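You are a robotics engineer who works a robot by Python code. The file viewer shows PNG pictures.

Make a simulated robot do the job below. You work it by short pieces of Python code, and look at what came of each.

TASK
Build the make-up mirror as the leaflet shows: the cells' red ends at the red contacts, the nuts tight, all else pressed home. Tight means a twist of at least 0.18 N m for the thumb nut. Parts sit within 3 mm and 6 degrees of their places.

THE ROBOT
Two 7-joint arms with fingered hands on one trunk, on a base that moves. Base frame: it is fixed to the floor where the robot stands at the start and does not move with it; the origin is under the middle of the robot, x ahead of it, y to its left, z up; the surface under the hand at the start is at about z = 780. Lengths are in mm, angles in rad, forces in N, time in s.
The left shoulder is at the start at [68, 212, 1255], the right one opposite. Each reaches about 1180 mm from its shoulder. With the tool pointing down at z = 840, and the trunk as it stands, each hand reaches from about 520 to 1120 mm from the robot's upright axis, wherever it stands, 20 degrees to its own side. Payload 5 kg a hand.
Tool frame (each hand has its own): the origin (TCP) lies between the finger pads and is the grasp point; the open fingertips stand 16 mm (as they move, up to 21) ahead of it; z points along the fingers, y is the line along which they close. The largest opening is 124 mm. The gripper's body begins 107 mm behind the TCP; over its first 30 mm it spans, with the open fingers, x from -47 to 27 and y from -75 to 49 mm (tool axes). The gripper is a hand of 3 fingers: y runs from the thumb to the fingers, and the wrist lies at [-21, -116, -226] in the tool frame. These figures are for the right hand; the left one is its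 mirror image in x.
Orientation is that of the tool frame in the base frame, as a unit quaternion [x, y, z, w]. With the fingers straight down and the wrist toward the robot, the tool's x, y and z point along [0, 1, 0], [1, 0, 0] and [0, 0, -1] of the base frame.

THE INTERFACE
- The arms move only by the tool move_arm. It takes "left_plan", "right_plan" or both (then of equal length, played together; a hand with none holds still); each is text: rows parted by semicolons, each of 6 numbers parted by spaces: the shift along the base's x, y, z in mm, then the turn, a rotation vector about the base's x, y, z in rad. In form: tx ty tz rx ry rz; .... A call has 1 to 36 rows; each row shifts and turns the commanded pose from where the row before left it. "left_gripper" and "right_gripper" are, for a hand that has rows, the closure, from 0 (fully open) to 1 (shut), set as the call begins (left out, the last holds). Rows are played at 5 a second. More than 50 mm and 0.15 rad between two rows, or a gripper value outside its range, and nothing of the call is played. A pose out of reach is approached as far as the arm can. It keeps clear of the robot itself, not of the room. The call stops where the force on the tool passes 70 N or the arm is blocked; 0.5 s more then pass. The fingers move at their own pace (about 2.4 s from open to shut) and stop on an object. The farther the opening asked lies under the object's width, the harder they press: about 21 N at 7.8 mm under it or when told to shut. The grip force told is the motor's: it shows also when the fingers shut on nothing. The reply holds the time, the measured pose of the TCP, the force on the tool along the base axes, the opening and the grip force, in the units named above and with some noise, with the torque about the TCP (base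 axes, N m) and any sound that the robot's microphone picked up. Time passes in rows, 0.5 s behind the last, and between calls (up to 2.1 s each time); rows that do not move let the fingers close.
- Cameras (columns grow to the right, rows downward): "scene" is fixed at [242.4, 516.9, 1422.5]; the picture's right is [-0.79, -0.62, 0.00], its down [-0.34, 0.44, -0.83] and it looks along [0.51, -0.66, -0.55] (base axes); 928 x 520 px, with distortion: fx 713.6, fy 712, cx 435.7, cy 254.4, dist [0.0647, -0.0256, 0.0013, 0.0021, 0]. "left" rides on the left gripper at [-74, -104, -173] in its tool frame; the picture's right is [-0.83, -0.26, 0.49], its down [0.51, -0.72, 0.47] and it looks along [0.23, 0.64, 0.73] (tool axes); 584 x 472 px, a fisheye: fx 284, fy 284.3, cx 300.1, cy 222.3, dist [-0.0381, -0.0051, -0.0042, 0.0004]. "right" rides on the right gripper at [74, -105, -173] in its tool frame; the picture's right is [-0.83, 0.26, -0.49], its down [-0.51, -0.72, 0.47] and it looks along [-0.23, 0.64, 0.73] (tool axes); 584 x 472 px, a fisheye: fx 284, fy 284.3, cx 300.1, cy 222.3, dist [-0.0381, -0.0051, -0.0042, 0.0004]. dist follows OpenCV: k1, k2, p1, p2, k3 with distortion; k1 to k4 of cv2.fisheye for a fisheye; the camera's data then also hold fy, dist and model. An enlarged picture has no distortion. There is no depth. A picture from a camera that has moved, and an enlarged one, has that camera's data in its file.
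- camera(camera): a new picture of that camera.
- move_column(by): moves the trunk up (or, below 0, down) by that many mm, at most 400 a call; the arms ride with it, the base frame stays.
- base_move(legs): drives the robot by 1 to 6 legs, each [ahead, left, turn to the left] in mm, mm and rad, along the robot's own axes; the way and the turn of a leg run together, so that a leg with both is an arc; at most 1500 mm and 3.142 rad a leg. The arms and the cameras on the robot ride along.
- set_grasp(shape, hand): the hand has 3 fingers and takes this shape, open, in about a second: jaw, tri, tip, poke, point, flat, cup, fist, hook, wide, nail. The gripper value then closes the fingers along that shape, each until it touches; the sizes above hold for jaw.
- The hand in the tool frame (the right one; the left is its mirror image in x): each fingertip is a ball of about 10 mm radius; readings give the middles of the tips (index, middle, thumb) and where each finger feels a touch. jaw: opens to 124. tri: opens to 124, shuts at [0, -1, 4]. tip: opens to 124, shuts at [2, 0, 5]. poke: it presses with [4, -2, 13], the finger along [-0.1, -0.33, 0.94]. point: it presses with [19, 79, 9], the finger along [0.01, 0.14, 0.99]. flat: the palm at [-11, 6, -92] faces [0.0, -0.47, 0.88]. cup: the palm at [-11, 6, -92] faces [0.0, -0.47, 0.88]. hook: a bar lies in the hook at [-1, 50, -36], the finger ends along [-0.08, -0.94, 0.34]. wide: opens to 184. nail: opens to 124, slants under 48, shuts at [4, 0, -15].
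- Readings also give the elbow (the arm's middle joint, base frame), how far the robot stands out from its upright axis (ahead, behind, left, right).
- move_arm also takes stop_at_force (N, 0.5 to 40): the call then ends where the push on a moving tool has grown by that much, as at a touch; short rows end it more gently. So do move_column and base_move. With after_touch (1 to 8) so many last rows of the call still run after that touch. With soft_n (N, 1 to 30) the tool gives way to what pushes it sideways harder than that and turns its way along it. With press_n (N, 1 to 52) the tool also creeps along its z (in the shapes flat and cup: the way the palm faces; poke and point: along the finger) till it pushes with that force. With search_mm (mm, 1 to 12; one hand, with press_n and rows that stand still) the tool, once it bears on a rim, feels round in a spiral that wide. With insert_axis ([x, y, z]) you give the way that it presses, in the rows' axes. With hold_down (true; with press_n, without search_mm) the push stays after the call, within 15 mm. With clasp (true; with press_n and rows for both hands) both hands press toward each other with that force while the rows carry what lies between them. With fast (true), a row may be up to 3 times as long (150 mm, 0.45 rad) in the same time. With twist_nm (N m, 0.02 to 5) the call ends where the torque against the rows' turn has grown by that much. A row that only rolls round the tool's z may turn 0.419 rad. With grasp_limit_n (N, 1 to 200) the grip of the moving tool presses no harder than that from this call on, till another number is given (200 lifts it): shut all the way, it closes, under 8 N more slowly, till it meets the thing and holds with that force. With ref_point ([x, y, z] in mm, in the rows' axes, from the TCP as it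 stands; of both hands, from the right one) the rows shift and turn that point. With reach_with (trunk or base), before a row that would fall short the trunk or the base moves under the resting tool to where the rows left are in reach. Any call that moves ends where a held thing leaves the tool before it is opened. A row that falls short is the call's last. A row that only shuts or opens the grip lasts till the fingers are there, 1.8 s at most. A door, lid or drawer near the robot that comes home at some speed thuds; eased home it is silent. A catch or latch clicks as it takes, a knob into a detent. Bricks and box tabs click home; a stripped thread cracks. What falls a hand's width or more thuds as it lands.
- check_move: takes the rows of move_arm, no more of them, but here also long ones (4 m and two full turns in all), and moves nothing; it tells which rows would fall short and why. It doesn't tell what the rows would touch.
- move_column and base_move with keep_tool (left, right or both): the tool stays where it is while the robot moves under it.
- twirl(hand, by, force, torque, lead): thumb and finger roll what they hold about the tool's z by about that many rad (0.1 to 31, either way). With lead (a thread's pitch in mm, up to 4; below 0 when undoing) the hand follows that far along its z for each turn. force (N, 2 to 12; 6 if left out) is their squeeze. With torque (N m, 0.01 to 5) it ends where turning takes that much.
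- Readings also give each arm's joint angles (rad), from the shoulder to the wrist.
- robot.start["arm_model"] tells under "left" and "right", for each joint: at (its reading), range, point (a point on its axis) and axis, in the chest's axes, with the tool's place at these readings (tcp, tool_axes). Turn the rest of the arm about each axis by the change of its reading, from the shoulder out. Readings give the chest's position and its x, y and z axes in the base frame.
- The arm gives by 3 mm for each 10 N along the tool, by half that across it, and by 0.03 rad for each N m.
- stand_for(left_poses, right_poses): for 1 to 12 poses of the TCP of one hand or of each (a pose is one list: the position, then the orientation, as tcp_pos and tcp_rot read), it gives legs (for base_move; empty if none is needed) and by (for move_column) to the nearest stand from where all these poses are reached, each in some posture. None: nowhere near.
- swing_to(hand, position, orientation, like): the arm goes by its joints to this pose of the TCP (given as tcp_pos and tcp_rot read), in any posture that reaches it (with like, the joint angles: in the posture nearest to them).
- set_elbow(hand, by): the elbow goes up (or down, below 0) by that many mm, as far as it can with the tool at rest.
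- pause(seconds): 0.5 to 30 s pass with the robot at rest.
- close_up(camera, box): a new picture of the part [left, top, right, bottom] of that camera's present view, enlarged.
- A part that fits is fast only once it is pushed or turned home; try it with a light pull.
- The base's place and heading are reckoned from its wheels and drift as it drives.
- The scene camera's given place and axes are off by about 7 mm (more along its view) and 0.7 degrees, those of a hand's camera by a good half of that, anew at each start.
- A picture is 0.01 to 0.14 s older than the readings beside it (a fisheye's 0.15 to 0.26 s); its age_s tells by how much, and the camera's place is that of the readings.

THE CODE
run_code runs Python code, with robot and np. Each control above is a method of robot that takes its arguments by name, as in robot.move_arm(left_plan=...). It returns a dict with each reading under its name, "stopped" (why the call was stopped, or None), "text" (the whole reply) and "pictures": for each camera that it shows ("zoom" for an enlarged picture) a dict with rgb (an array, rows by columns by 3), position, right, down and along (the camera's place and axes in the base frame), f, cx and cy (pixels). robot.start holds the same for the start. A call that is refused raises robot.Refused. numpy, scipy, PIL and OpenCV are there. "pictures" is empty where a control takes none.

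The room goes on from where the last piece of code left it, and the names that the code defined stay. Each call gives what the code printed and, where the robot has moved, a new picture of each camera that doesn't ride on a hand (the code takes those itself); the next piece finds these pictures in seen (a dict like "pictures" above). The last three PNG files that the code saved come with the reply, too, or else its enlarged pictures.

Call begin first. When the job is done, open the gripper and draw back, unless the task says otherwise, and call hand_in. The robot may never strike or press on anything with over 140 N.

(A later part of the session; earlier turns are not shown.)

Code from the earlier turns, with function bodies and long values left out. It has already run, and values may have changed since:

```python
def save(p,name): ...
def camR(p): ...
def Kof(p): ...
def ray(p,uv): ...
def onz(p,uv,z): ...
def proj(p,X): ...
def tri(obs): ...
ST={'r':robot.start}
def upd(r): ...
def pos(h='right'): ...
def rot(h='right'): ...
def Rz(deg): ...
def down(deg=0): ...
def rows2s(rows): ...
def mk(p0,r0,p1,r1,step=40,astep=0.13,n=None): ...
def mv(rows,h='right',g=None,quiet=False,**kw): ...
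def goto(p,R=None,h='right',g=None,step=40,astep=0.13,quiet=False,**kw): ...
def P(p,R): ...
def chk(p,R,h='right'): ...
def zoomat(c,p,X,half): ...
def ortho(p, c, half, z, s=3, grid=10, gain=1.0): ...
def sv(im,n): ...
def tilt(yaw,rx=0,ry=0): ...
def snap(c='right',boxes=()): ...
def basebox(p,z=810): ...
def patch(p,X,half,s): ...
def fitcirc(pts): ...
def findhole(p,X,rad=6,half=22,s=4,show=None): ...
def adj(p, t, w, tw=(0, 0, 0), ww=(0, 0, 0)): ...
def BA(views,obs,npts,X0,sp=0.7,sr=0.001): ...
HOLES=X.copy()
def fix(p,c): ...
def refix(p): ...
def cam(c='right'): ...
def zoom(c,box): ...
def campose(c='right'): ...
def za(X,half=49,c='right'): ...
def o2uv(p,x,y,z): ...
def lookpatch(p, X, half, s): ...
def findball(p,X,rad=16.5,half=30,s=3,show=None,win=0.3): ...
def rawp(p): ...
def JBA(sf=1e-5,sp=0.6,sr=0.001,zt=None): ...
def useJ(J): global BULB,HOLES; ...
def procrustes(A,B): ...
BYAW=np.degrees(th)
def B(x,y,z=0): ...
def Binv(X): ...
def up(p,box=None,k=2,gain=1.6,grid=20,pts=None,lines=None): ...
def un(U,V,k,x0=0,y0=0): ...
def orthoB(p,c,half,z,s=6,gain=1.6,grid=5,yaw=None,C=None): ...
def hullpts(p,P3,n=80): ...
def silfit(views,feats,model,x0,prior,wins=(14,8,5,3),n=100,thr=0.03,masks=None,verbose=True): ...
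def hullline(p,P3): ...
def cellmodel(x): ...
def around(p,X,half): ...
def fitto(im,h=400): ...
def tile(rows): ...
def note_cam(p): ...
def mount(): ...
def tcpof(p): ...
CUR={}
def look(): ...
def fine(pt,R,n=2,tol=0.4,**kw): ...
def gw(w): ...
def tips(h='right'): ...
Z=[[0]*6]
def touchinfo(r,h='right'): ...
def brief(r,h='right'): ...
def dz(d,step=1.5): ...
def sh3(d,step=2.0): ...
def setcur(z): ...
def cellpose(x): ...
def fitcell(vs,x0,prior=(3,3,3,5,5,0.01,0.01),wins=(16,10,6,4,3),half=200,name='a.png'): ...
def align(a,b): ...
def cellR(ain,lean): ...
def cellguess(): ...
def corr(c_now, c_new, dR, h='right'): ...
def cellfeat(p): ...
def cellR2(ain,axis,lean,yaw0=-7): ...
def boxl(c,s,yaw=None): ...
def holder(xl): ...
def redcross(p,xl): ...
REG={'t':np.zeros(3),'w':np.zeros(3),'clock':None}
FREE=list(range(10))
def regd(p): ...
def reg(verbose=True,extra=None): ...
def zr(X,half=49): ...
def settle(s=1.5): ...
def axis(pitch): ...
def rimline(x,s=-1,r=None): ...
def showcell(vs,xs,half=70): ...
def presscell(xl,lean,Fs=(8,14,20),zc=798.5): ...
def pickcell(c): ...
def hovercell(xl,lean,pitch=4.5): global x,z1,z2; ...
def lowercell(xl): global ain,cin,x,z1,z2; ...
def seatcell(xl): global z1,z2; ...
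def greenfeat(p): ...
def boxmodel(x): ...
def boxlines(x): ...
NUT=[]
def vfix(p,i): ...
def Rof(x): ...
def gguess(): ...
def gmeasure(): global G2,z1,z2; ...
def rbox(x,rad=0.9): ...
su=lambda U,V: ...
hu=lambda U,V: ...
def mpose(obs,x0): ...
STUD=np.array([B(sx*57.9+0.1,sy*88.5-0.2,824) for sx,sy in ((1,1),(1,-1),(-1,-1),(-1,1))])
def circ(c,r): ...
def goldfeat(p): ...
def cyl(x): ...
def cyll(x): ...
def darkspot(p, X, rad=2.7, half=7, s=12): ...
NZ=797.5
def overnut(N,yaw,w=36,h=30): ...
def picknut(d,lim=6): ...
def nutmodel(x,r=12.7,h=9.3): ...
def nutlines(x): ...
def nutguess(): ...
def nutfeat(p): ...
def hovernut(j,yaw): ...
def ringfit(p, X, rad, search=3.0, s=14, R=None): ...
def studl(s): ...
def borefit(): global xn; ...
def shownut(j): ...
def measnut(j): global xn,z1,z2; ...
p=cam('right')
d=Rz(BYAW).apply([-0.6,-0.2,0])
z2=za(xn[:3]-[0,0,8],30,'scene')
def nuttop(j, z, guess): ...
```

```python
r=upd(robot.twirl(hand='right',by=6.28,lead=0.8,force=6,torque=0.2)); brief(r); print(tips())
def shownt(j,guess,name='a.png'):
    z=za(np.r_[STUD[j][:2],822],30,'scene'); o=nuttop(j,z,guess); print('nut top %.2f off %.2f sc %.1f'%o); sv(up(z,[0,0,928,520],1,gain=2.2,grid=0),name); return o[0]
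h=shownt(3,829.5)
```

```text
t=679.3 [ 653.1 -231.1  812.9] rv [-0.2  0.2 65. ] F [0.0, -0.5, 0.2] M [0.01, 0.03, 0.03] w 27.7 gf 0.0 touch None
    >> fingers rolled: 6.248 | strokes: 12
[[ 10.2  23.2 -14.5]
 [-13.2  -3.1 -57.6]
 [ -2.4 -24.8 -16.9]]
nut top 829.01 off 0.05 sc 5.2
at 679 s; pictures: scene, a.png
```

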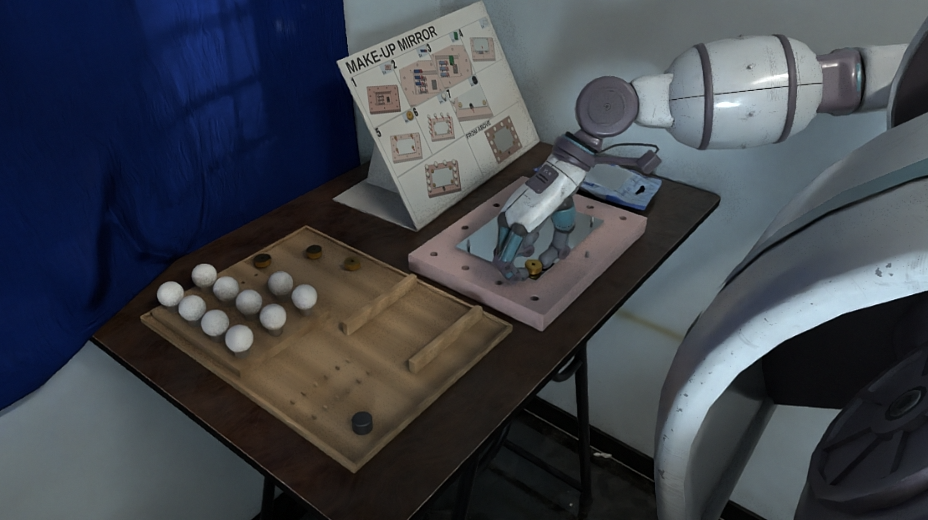

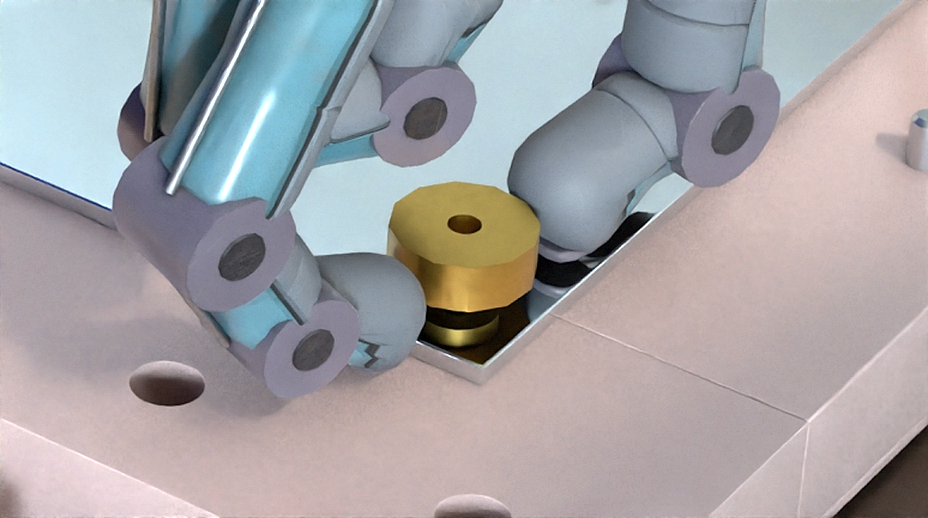

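```python
r=upd(robot.twirl(hand='right',by=15,lead=0.8,force=8,torque=0.24)); brief(r); print(tips())
h=shownt(3,826.5)
```

```text
t=747.3 [ 658.8 -218.1  809.6] rv [  0.3  -0.8 -21.6] F [1.8, -0.9, 6.0] M [0.0, -0.15, -0.01] w 35.5 gf 0.0 touch [[9.6, 21.9, -4.7], None, None]
    >> fingers rolled: 14.504 | strokes: 25 | stopped: it turns too hard, or the strokes slip, at about 0.16 N m
[[  3.4  27.1 -14.8]
 [-13.4  -3.4 -56.4]
 [  2.5 -27.6 -17.3]]
nut top 826.90 off 0.01 sc 4.3
at 747 s; pictures: scene, a.png
```

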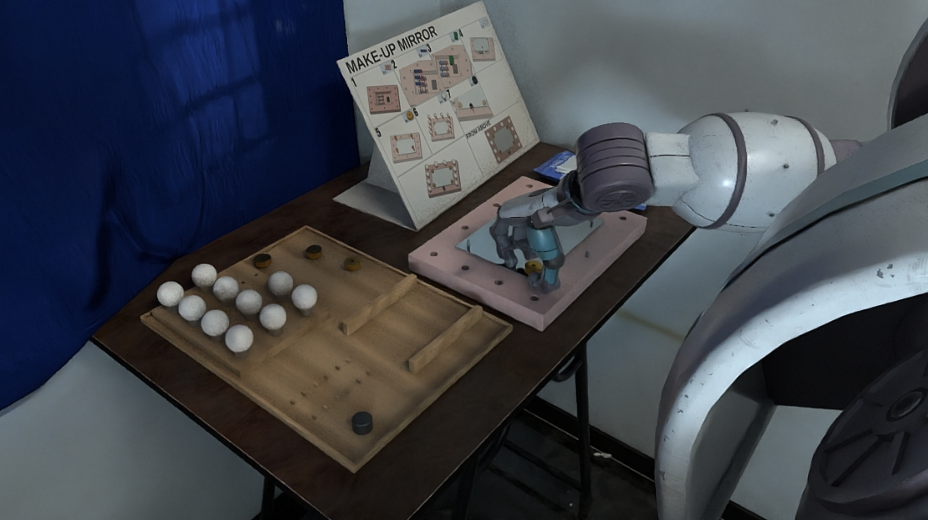

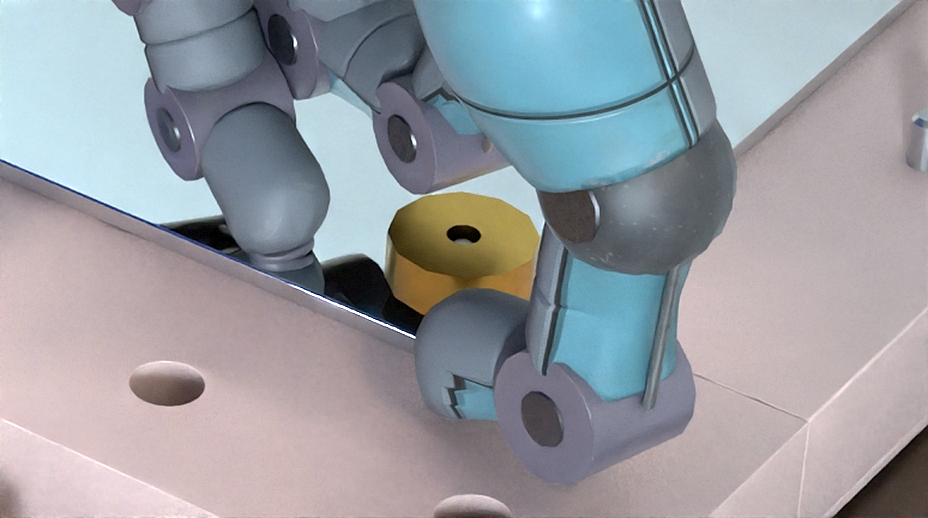

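```python
mv(dz(8,2)+dz(40,8)+Z*2)
goto(np.r_[STUD[3][:2]+[20,0],875],down(65),step=10); settle(2)
p=reg(); z1=zr(np.r_[STUD[3][:2],818],35); z2=za(np.r_[STUD[3][:2],818],25,'scene'); print(nuttop(3,z2,826.9))
xn=np.r_[STUD[3][:2],826.9,0,0]
sv(tile([[fitto(up(z1,around(z1,xn[:3]-[0,0,8],230),2,grid=0,gain=2.2),760),fitto(up(z2,around(z2,xn[:3]-[0,0,8],200),2,grid=0,gain=2.2),760)]]),'a.png')
```

```text
t=749.7 [ 655.5 -216.8  855.8] rv [  0.2  -0.6 -21.6] F [-0.3, 0.4, 0.5] M [0.01, -0.01, 0.0] w 35.0 gf 0.1 touch None
t=752.8 [ 669.5 -231.1  875.2] rv [ 0.1 -0.3 65.2] F [-1.4, -0.4, -0.9] M [0.01, 0.0, -0.01] w 35.0 gf 0.1 touch None
  reg [1, 2, 3, 5] [ 0.11  1.33 -0.26] [ 0.02  0.02 -0.04] rms 0.16
(np.float64(826.7881407024236), np.float64(0.004866208258134801), np.float64(3.643037316465562))
at 755 s; pictures: scene, a.png
```

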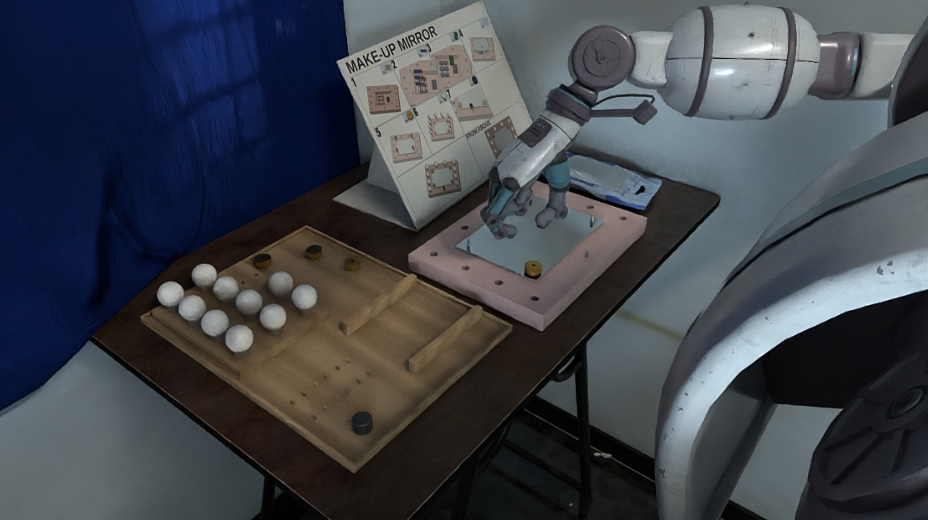

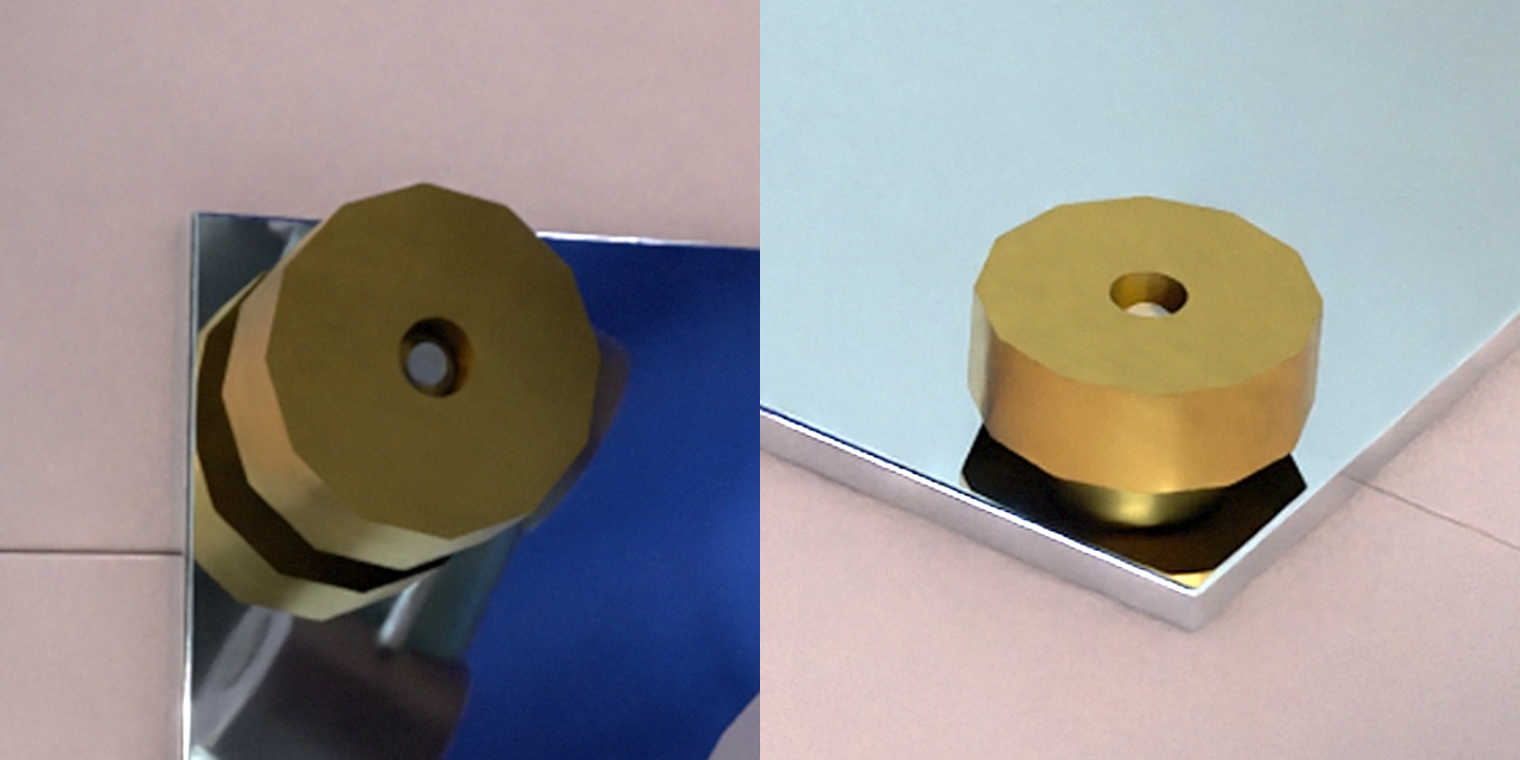

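```python
mv(dz(25,8),quiet=True)
upd(robot.set_grasp(shape='tri',hand='right')); settle(1.5)
for w in (60,40,32,25,18):
    r=mv(Z*8,g=gw(w),grasp_limit_n=200,quiet=True); print(w,r['right_grip_width'],tips().tolist())
r=mv(Z*4,g=gw(25),quiet=True)
z2=za(pos()+[0,0,15],55,'scene'); p=cam('right')
sv(tile([[fitto(up(z2,[200,0,720,520],1,grid=0,gain=2.2),760),fitto(up(p,[190,130,420,360],3,grid=0,gain=1.6),760)]]),'a.png')
```

```text
60 59.4 [[11.9, 38.9, 4.7], [-11.3, 39.7, 4.2], [-0.8, -40.6, 3.8]]
40 40.3 [[11.6, 28.9, 4.7], [-13.1, 29.9, 4.8], [-0.3, -30.7, 3.4]]
32 32.1 [[11.5, 24.9, 4.7], [-12.6, 24.9, 4.3], [-0.2, -26.9, 2.2]]
25 25.3 [[12.3, 22.0, 4.8], [-12.8, 21.9, 3.8], [0.2, -24.2, 4.3]]
18 16.7 [[12.0, 18.9, 5.5], [-12.8, 19.6, 5.1], [-0.5, -20.4, 4.3]]
at 772 s; pictures: scene, a.png
```

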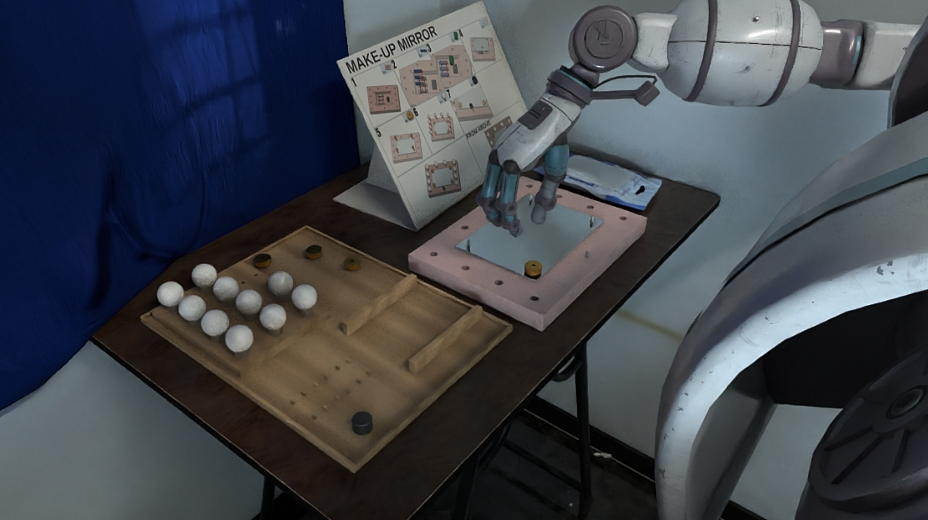

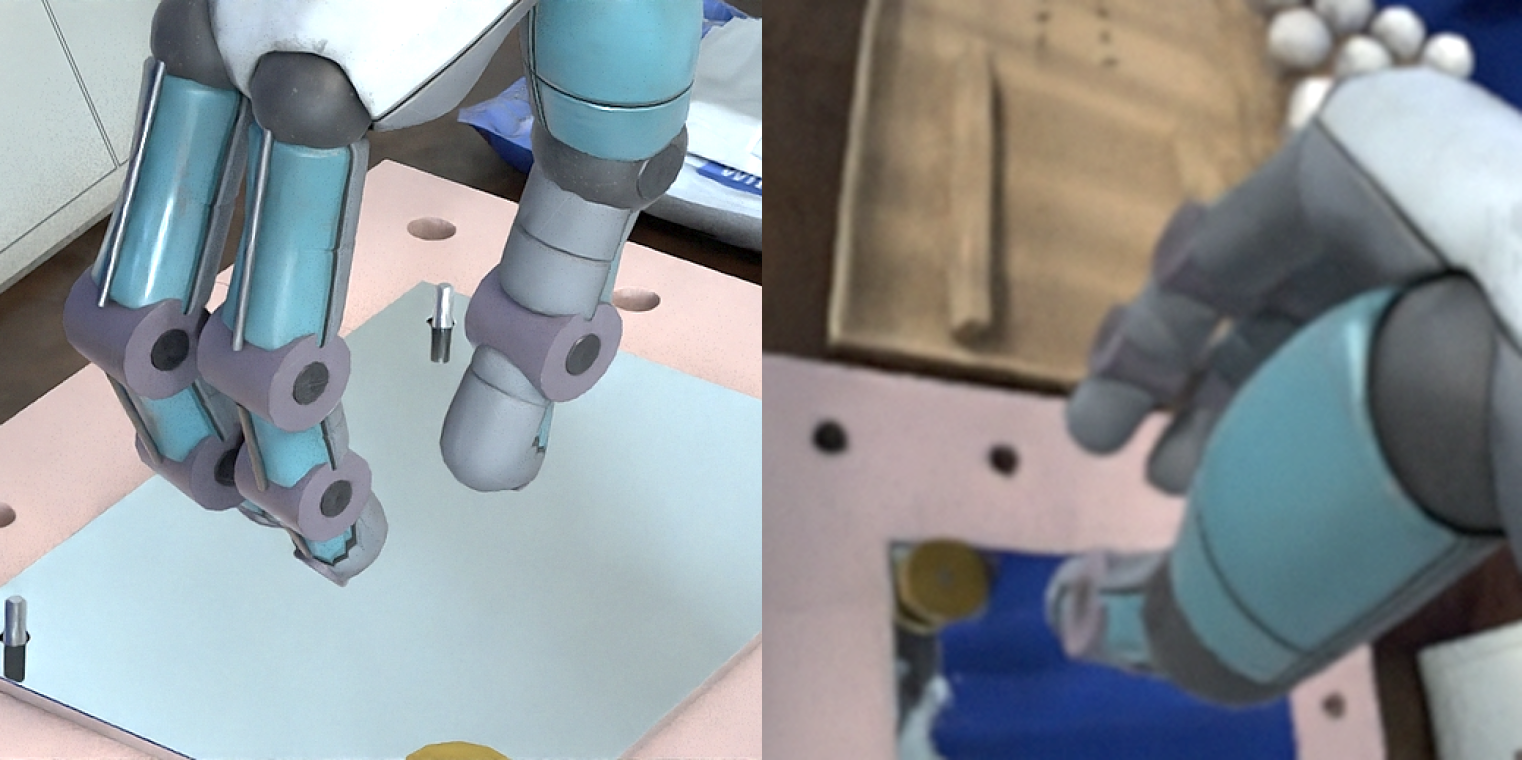

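```python
CT=np.array([-0.3,1.4,0])
def overstud(j,yaw,w=38,z=850):
    Rg=down(yaw); mv(Z*4,g=gw(w),quiet=True)
    P=np.r_[STUD[j][:2],z]-Rg.apply(CT)-np.r_[REG['mean'][:2],0]
    goto(P+[0,0,30],Rg,step=20,quiet=True); goto(P,Rg,step=10,quiet=True); settle(2)
    reg(); d=np.r_[STUD[j][:2],0]-(CUR['p']+CUR['R'].apply(CT)); d[2]=0; print('d',d,'true z',CUR['p'][2]); return d
d=overstud(3,80)
mv(sh3(d+[0,0,-12],3)+Z*2,quiet=True)
r=mv(dz(-12,0.8),stop_at_force=2.5); settle(1); brief(ST['r']); print(tips())
def shownn(j,name='a.png'):
    global z1,z2
    X=np.r_[STUD[j][:2],820]; reg(); z1=zr(X,49); z2=za(X,30,'scene'); print('true',CUR['p'],'nut in tool',CUR['R'].inv().apply(np.r_[X[:2],826.8]-CUR['p']))
    sv(tile([[fitto(up(z1,around(z1,X,230),2,grid=0,gain=2.2),760),fitto(up(z2,around(z2,X,250),2,grid=0,gain=2.2),760)]]),name)
shownn(3)
```

```text
reg [3, 4, 5] [-0.13  1.81  0.19] [-0.01 -0.01  0.02] rms 0.07
d [ 1.42 -0.05  0.  ] true z 850.7067943615357
t=782.0 [ 650.3 -235.   832.4] rv [ 0.4  0.  80.1] F [-0.7, -1.0, 1.0] M [-0.02, 0.02, 0.01] w 34.0 gf 0.0 touch [None, None, [5.0, -33.7, 17.0]]
    >> stopped in row 11 (right hand): the force on the tool changed by as much as was asked
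t=783.0 [ 650.4 -235.   832.3] rv [ 0.4 -0.1 80.1] F [-0.5, -0.2, 0.5] M [0.0, 0.0, -0.04] w 37.6 gf 0.0 touch None
[[ 11.8  27.8   5.5]
 [-13.3  28.1   4.3]
 [ -0.7 -31.1   3.8]]
  reg [3, 4, 5] [0.8  1.24 1.01] [ 0.02 -0.01 -0.02] rms 0.17
true [ 649.47 -232.61  832.08] nut in tool [0.76 1.44 5.28]
at 783 s; pictures: scene, a.png
```

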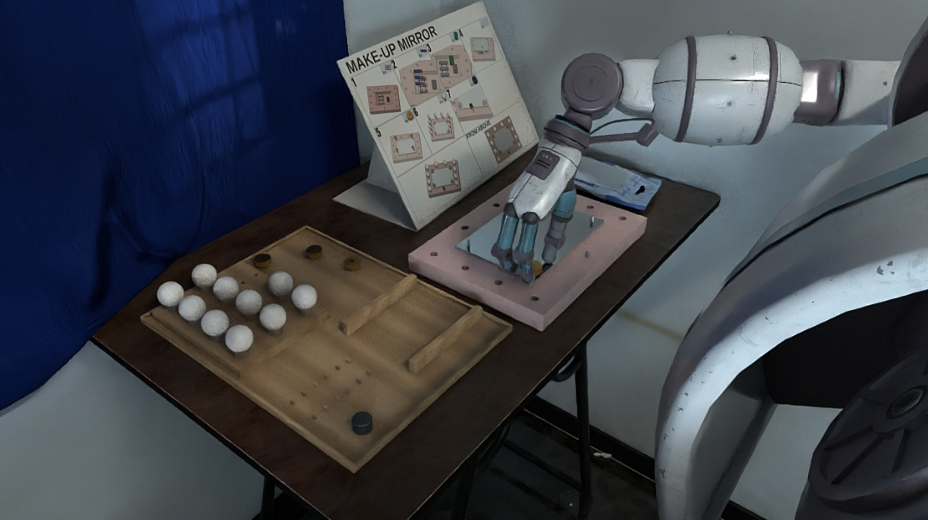

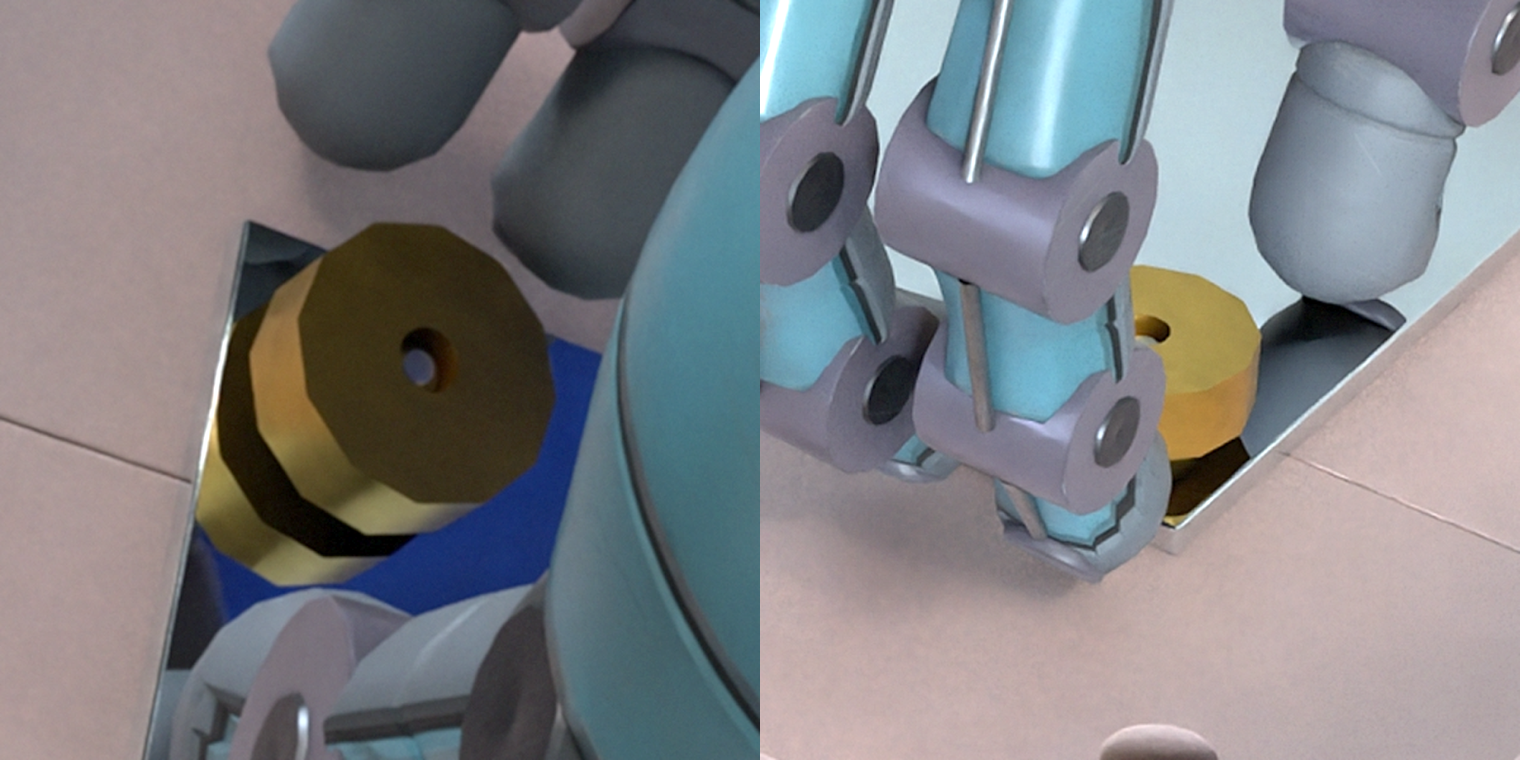

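```python
mv(sh3(CUR['R'].apply([1.0,0,0])+[0,0,0.4],1)+Z*2,quiet=True)
r=mv(Z*12,g=1.0,grasp_limit_n=200); print(tips()); settle(1.5); brief(ST['r']); shownn(3)
```

```text
t=787.4 [ 649.1 -234.6  833.3] rv [ 0.5  0.2 80.1] F [-1.3, 0.5, -0.5] M [-0.01, -0.04, 0.06] w 15.2 gf 21.3 touch [[6.8, 12.5, 4.7], [-8.9, 12.5, 4.9], [1.0, -8.1, 4.8]]
[[ 12.7  17.4   5.5]
 [-13.3  17.1   2.9]
 [  0.1 -16.7   2.9]]
t=788.9 [ 649.1 -234.6  833.3] rv [ 0.5  0.2 80.1] F [0.3, 1.5, 0.2] M [-0.04, 0.0, 0.05] w 15.2 gf 21.0 touch [[7.0, 12.0, 5.1], [-9.3, 13.0, 6.1], [0.6, -8.3, 5.0]]
  reg [3, 4, 5] [0.73 2.75 0.44] [ 0.02  0.01 -0.02] rms 0.09
true [ 649.06 -232.76  833.12] nut in tool [0.37 1.65 6.32]
at 789 s; pictures: scene, a.png
```

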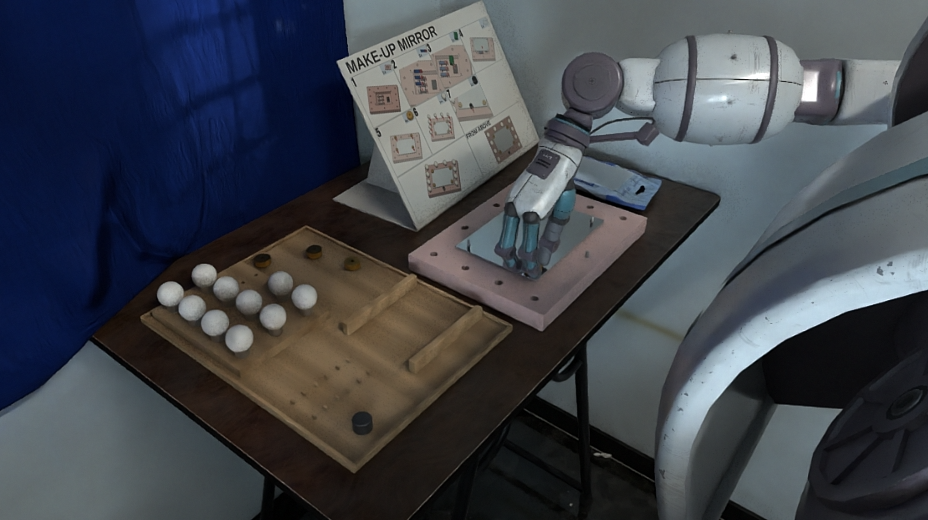

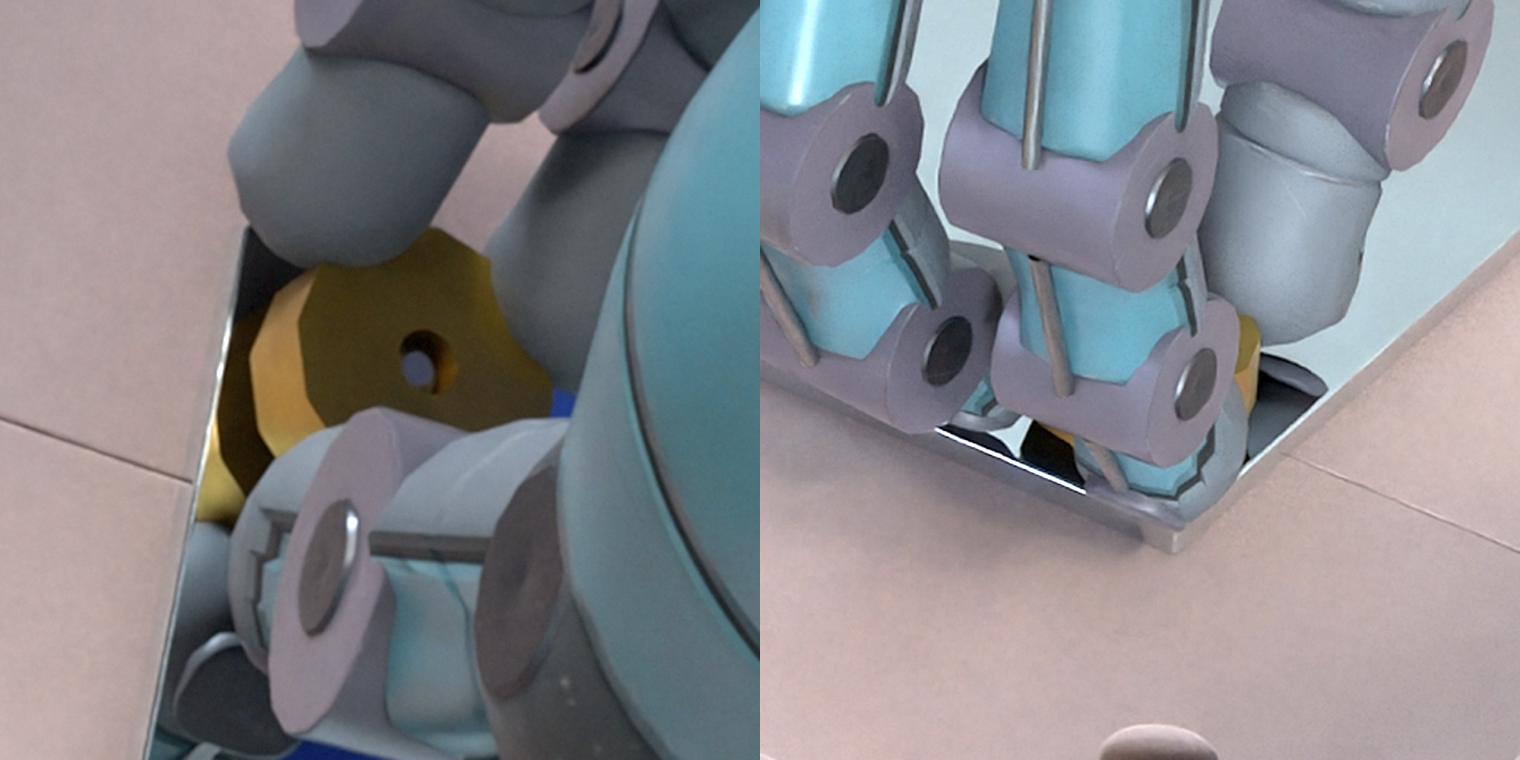

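```python
def axtorque(r):
    c=rot().apply(CT); F=np.array(r['right_ft_force']); M=np.array(r['right_moment']); return (M-np.cross(c/1000,F))[2]
def turn(a,tw,step=0.02):
    n=int(round(abs(a)/step)); c=rot().apply(CT+[0.3,0,5])
    r=mv([[0,0,0,0,0,np.sign(a)*step]]*n,twist_nm=tw,ref_point=c.tolist())
    r2=upd(robot.pause(seconds=1.0)); brief(r2); print('axis torque %.3f'%axtorque(r2),tips().tolist()); return r,r2
r,r2=turn(-0.5,0.17); shownn(3)
```

```text
t=795.6 [ 648.  -232.2  835.6] rv [ 0.3  0.5 58.2] F [-0.5, 1.3, 0.0] M [-0.03, 0.01, 0.18] w 13.6 gf 20.8 touch [[7.4, 11.4, 6.2], [-8.2, 11.9, 5.3], [1.0, -9.4, 6.2]]
    >> stopped in row 21 (right hand): the torque grew by the amount asked; the commanded pose is now the measured one
t=796.6 [ 647.9 -232.2  835.5] rv [ 0.3  0.5 58.2] F [0.7, -0.1, 1.2] M [-0.01, 0.01, 0.17] w 14.3 gf 21.4 touch [[7.2, 11.9, 5.4], [-8.4, 12.2, 6.0], [1.1, -9.5, 6.0]]
axis torque 0.171 [[12.4, 16.6, 4.9], [-12.4, 18.3, 5.1], [0.1, -16.7, 2.9]]
  reg [3, 5, 6] [ 0.43  1.49 -0.13] [ 0.02  0.01 -0.02] rms 0.15
true [ 648.42 -232.    834.36] nut in tool [0.01 1.13 7.55]
at 797 s; pictures: scene, a.png
```

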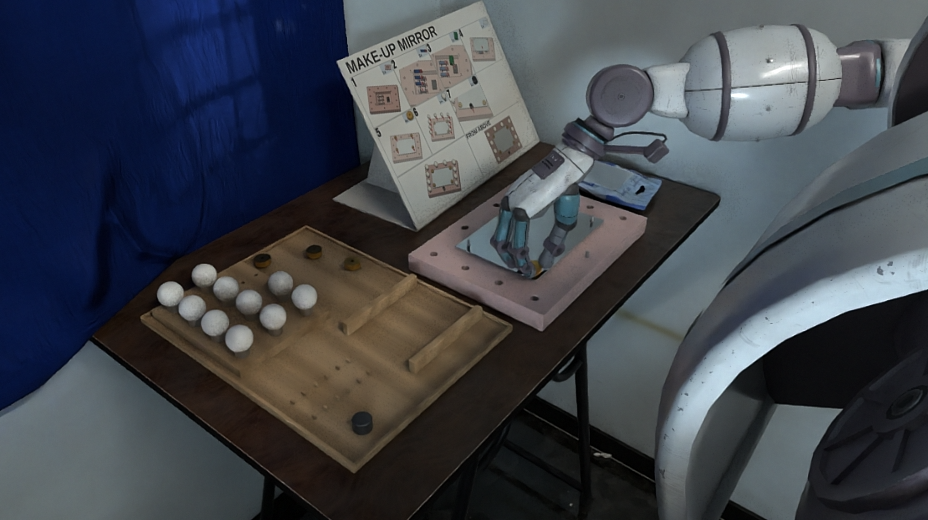

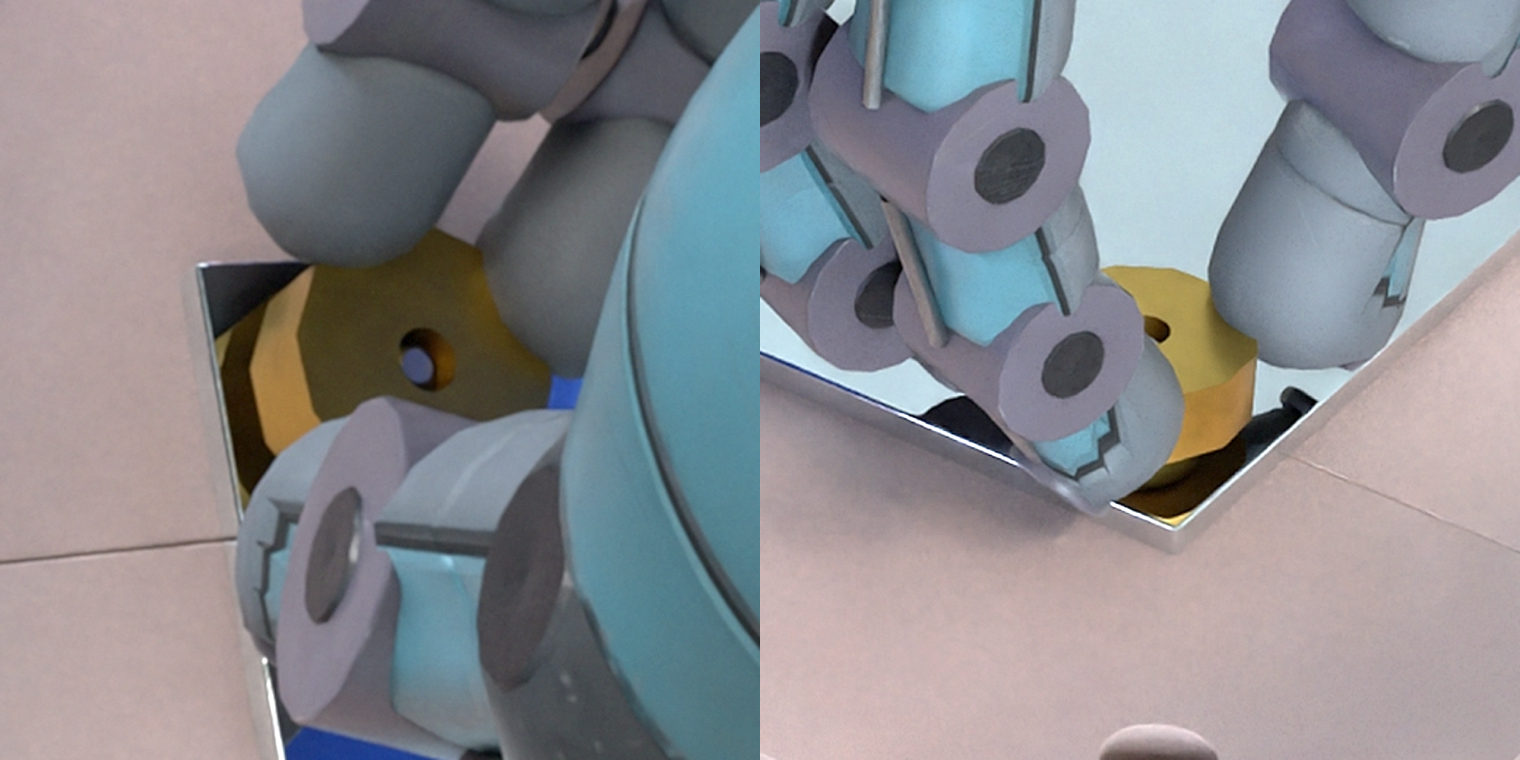

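```python
mv(dz(-1.5,0.5)+Z*2)
r,r2=turn(-0.3,0.10,step=0.015); shownn(3)
```

```text
t=797.7 [ 648.  -232.2  835.1] rv [ 0.1  0.4 58. ] F [0.3, 0.8, 4.6] M [0.01, 0.04, 0.24] w 14.7 gf 20.9 touch [[7.1, 12.1, 5.7], [-8.0, 12.3, 6.1], [1.0, -8.9, 5.7]]
t=802.2 [ 648.3 -231.8  833.7] rv [ 0.3  0.5 40.7] F [-1.9, 1.0, 4.8] M [-0.01, 0.07, 0.3] w 14.6 gf 20.7 touch [[7.1, 11.2, 5.8], [-8.7, 12.2, 6.3], [0.9, -9.4, 7.3]]
t=803.2 [ 648.2 -231.8  833.6] rv [ 0.2  0.4 40.7] F [-1.3, 0.2, 3.1] M [-0.03, 0.04, 0.23] w 14.6 gf 20.6 touch [[6.3, 12.2, 5.6], [-8.6, 11.9, 6.2], [0.6, -10.7, 7.2]]
axis torque 0.229 [[12.5, 15.7, 4.1], [-12.4, 18.3, 5.1], [0.1, -16.7, 2.9]]
  reg [3, 8] [ 1.52  1.58 -0.1 ] [ 0.03  0.   -0.05] rms 0.15
true [ 648.29 -231.36  834.28] nut in tool [-0.24  0.76  7.48]
at 803 s; pictures: scene, a.png
```

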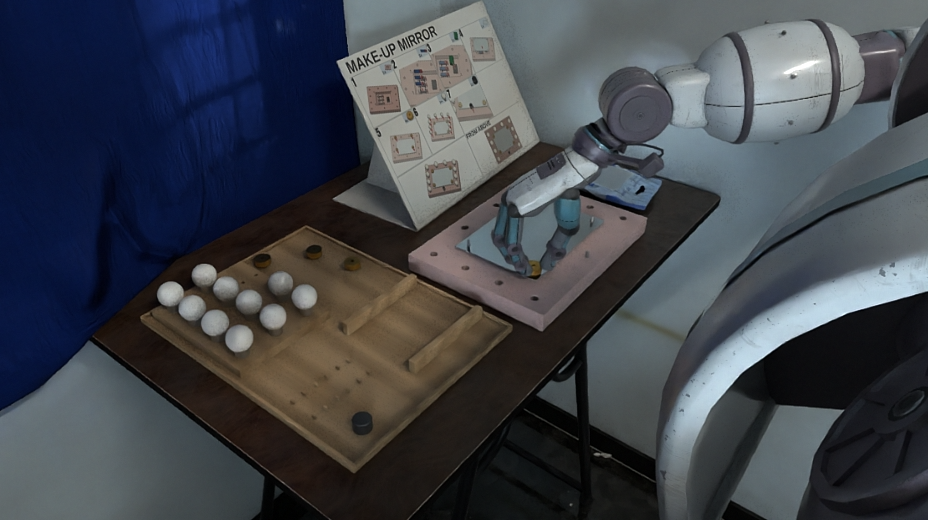

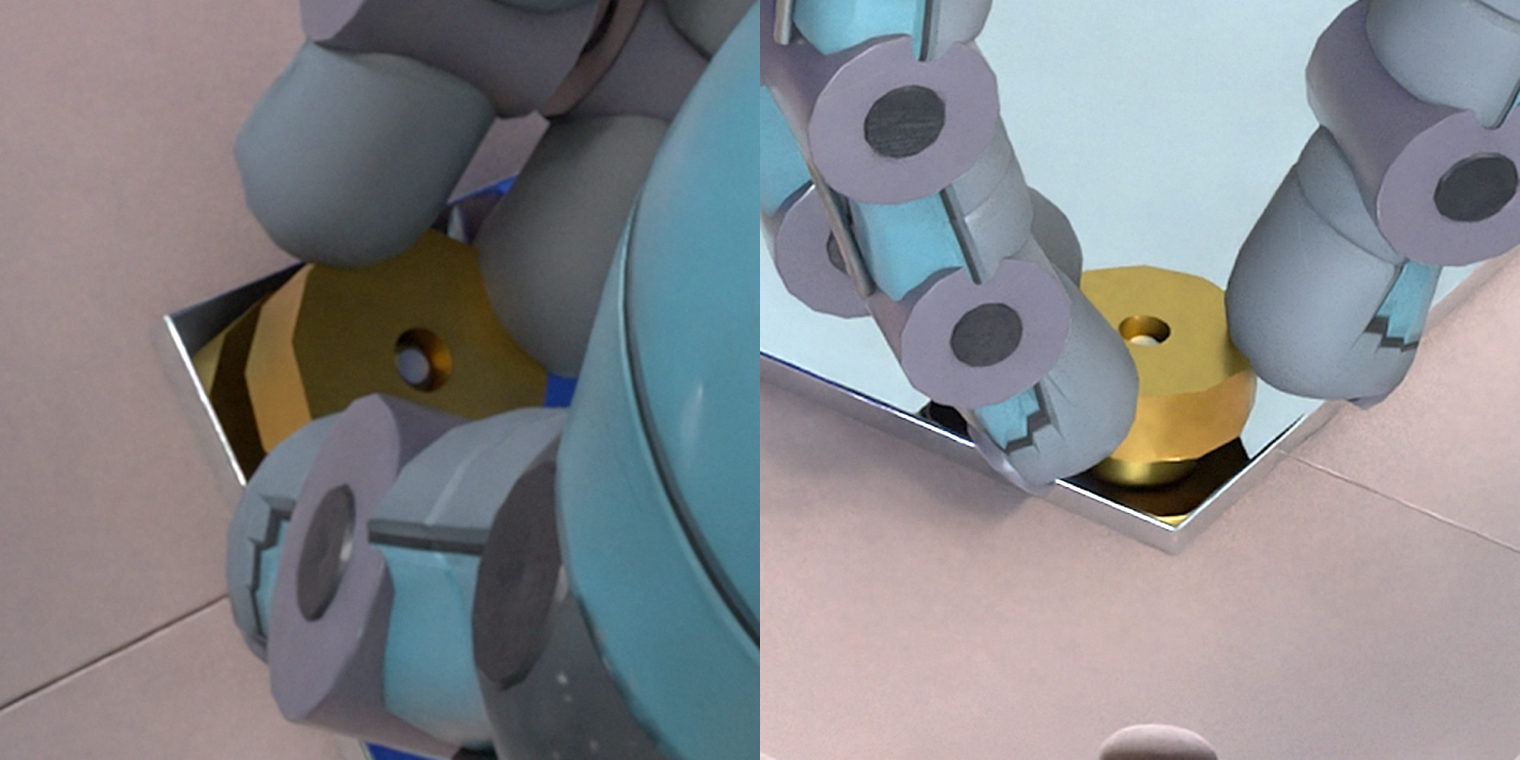

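```python
def meantq(n=3):
    v=[axtorque(upd(robot.pause(seconds=1.0))) for _ in range(n)]; print('torque',np.round(v,3)); return np.mean(v)
a=meantq()
r,r2=turn(-0.09,0.10,step=0.015); b=meantq()
mv(Z*8,g=gw(40)); c=meantq(); print(a-c,b-c)
```

```text
torque [0.23 0.26 0.28]
t=807.6 [ 648.  -231.5  833.7] rv [ 0.5  0.3 35.7] F [-1.8, 1.0, 6.8] M [-0.02, 0.03, 0.28] w 13.6 gf 21.2 touch [[7.8, 11.4, 6.6], [-9.9, 12.1, 6.0], [0.5, -10.0, 6.9]]
t=808.6 [ 648.  -231.5  833.8] rv [ 0.5  0.3 35.7] F [-1.0, 1.4, 6.6] M [-0.02, 0.09, 0.28] w 13.6 gf 21.2 touch [[7.5, 12.1, 6.6], [-9.5, 11.7, 6.6], [0.0, -10.4, 7.1]]
axis torque 0.278 [[12.6, 15.3, 3.6], [-13.4, 17.9, 5.2], [-0.3, -16.3, 2.6]]
torque [0.28 0.23 0.24]
t=815.1 [ 647.8 -231.7  835.4] rv [ 0.6  0.4 36. ] F [0.2, -0.1, 0.2] M [0.01, 0.0, -0.01] w 42.6 gf 0.1 touch None
torque [ 0.01 -0.01 -0.01]
0.25819432307769397 0.24989761354036397
at 818 s; pictures: scene
```

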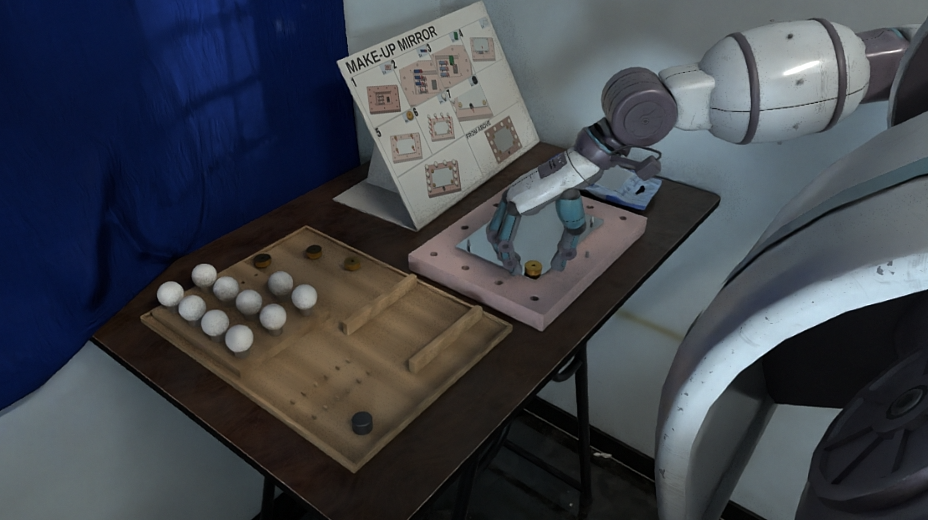

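```python
mv(dz(10,2.5)+dz(70,10),quiet=True)
upd(robot.set_grasp(shape='nail',hand='right')); settle(1.5)
r=mv(Z*10,g=gw(36),quiet=True); print(tips())
print(NUT)
goto([800,-170,905],down(-15),quiet=True)
z1,d=overnut(NUT[2],-15)
X=np.r_[NUT[2][:2],800]; z2=za(X,50,'scene')
sv(tile([[fitto(up(z1,[0,0,z1['rgb'].shape[1],z1['rgb'].shape[0]],1,grid=0,gain=2.2),600),fitto(up(z2,[100,0,828,520],1,grid=0,gain=2.2),600)]]),'a.png')
```

```text
[[  4.   28.1 -14.5]
 [-13.3  -4.3 -55.8]
 [  2.7 -29.2 -16.4]]
[array([1014.05,  -37.13,  800.05]), array([ 968.76, -101.96,  796.88]), array([ 898.35, -113.73,  796.61]), array([807.76,  65.27, 796.61])]
t=836.5 [ 900.3 -119.7  812. ] rv [  0.    0.  -15.1] F [1.2, -0.1, -0.2] M [-0.03, 0.0, 0.02] w 36.6 gf 0.1 touch None
[[  4.   28.1 -14.5]
 [-13.3  -4.3 -55.8]
 [  2.7 -29.2 -16.4]]
[ 897.91 -111.08  797.5 ] 0.9499490857124329
offset [ -1.61   5.74 -30.36]
at 837 s; pictures: scene, a.png
```

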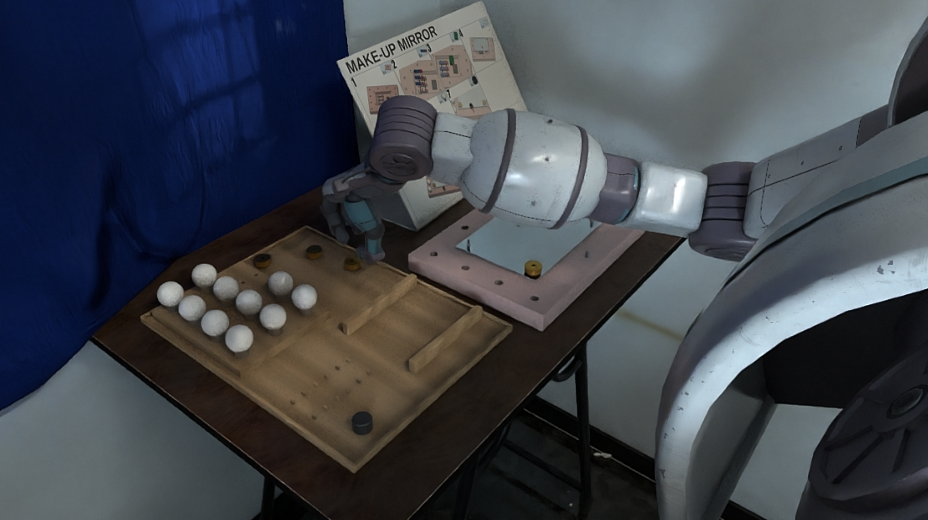

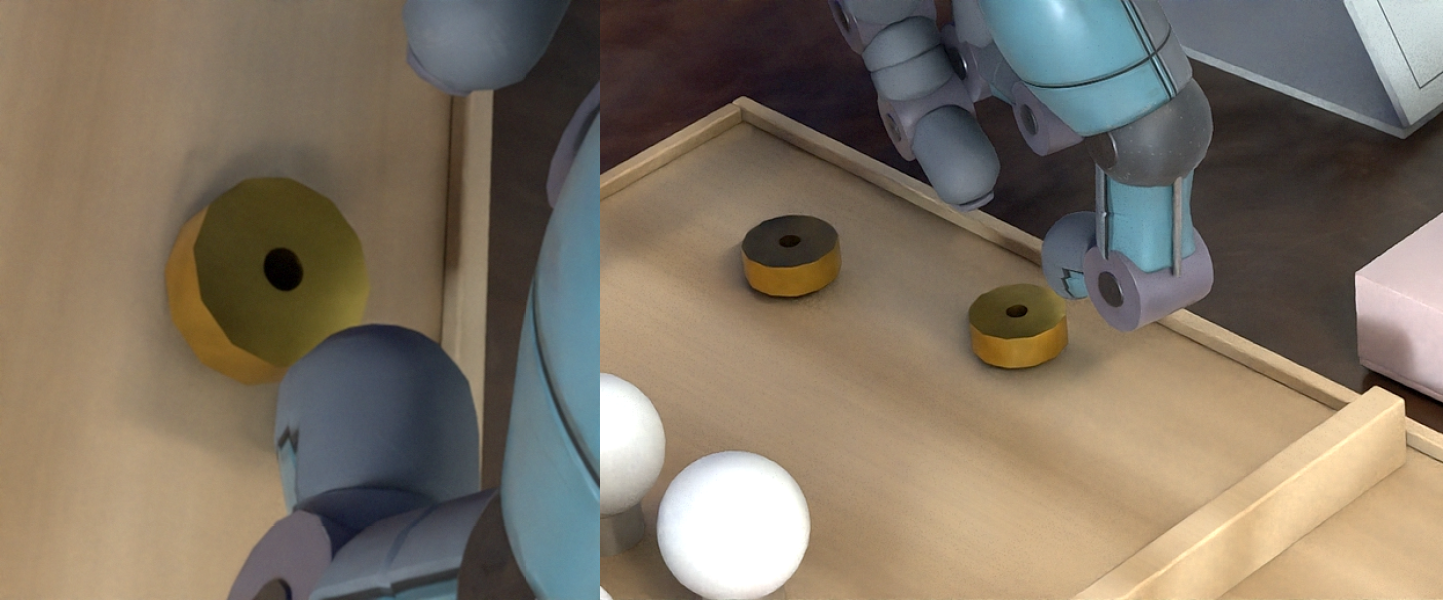

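```python
a,sa=darkspot(z1,np.r_[NUT[2][:2],NZ]); b,sb=darkspot(z2,np.r_[NUT[2][:2],NZ]); X,e=tri([(z1,proj(z1,a)),(z2,proj(z2,b))]); print(a,b,sb,X,e)
mv(sh3([d[0],d[1],-8],2.5)+Z*2,quiet=True); settle(1.5)
z1=za(np.r_[NUT[2][:2],NZ],45); setcur(z1); a,sc=darkspot(z1,np.r_[a[:2],NZ]); mid=tips()[[0,2]].mean(0); d=a-(CUR['p']+CUR['R'].apply(mid)); print(a,sc,d)
if np.hypot(*d[:2])<3:
    mv(sh3([d[0],d[1],-4],2.5)+Z*2,quiet=True)
    r=mv(dz(-30,1.5),stop_at_force=2); print(tips())
z1=za(np.r_[NUT[2][:2],NZ],45); z2=za(np.r_[NUT[2][:2],800],50,'scene')
sv(tile([[fitto(up(z1,[0,0,z1['rgb'].shape[1],z1['rgb'].shape[0]],1,grid=0,gain=2.2),600),fitto(up(z2,[100,0,828,520],1,grid=0,gain=2.2),600)]]),'a.png')
```

```text
[ 897.91 -111.08  797.5 ] [ 898.33 -112.41  797.5 ] 0.9007347226142883 [ 897.12 -110.73  798.86] [0.36942015698995684, 0.36942015698995057]
[ 896.65 -110.51  797.5 ] 0.9465970993041992 [ -1.06  -0.28 -21.68]
t=843.6 [ 896.6 -113.9  781.5] rv [  0.    0.  -15.1] F [0.4, -1.1, 0.8] M [-0.03, -0.05, -0.02] w 36.6 gf 0.1 touch [[8.7, 23.5, -4.1], None, None]
    >> stopped in row 15 (right hand): the force on the tool changed by as much as was asked
[[  4.2  28.6 -15.5]
 [-13.3  -4.3 -55.8]
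 [  2.7 -29.2 -16.4]]
at 844 s; pictures: scene, a.png
```

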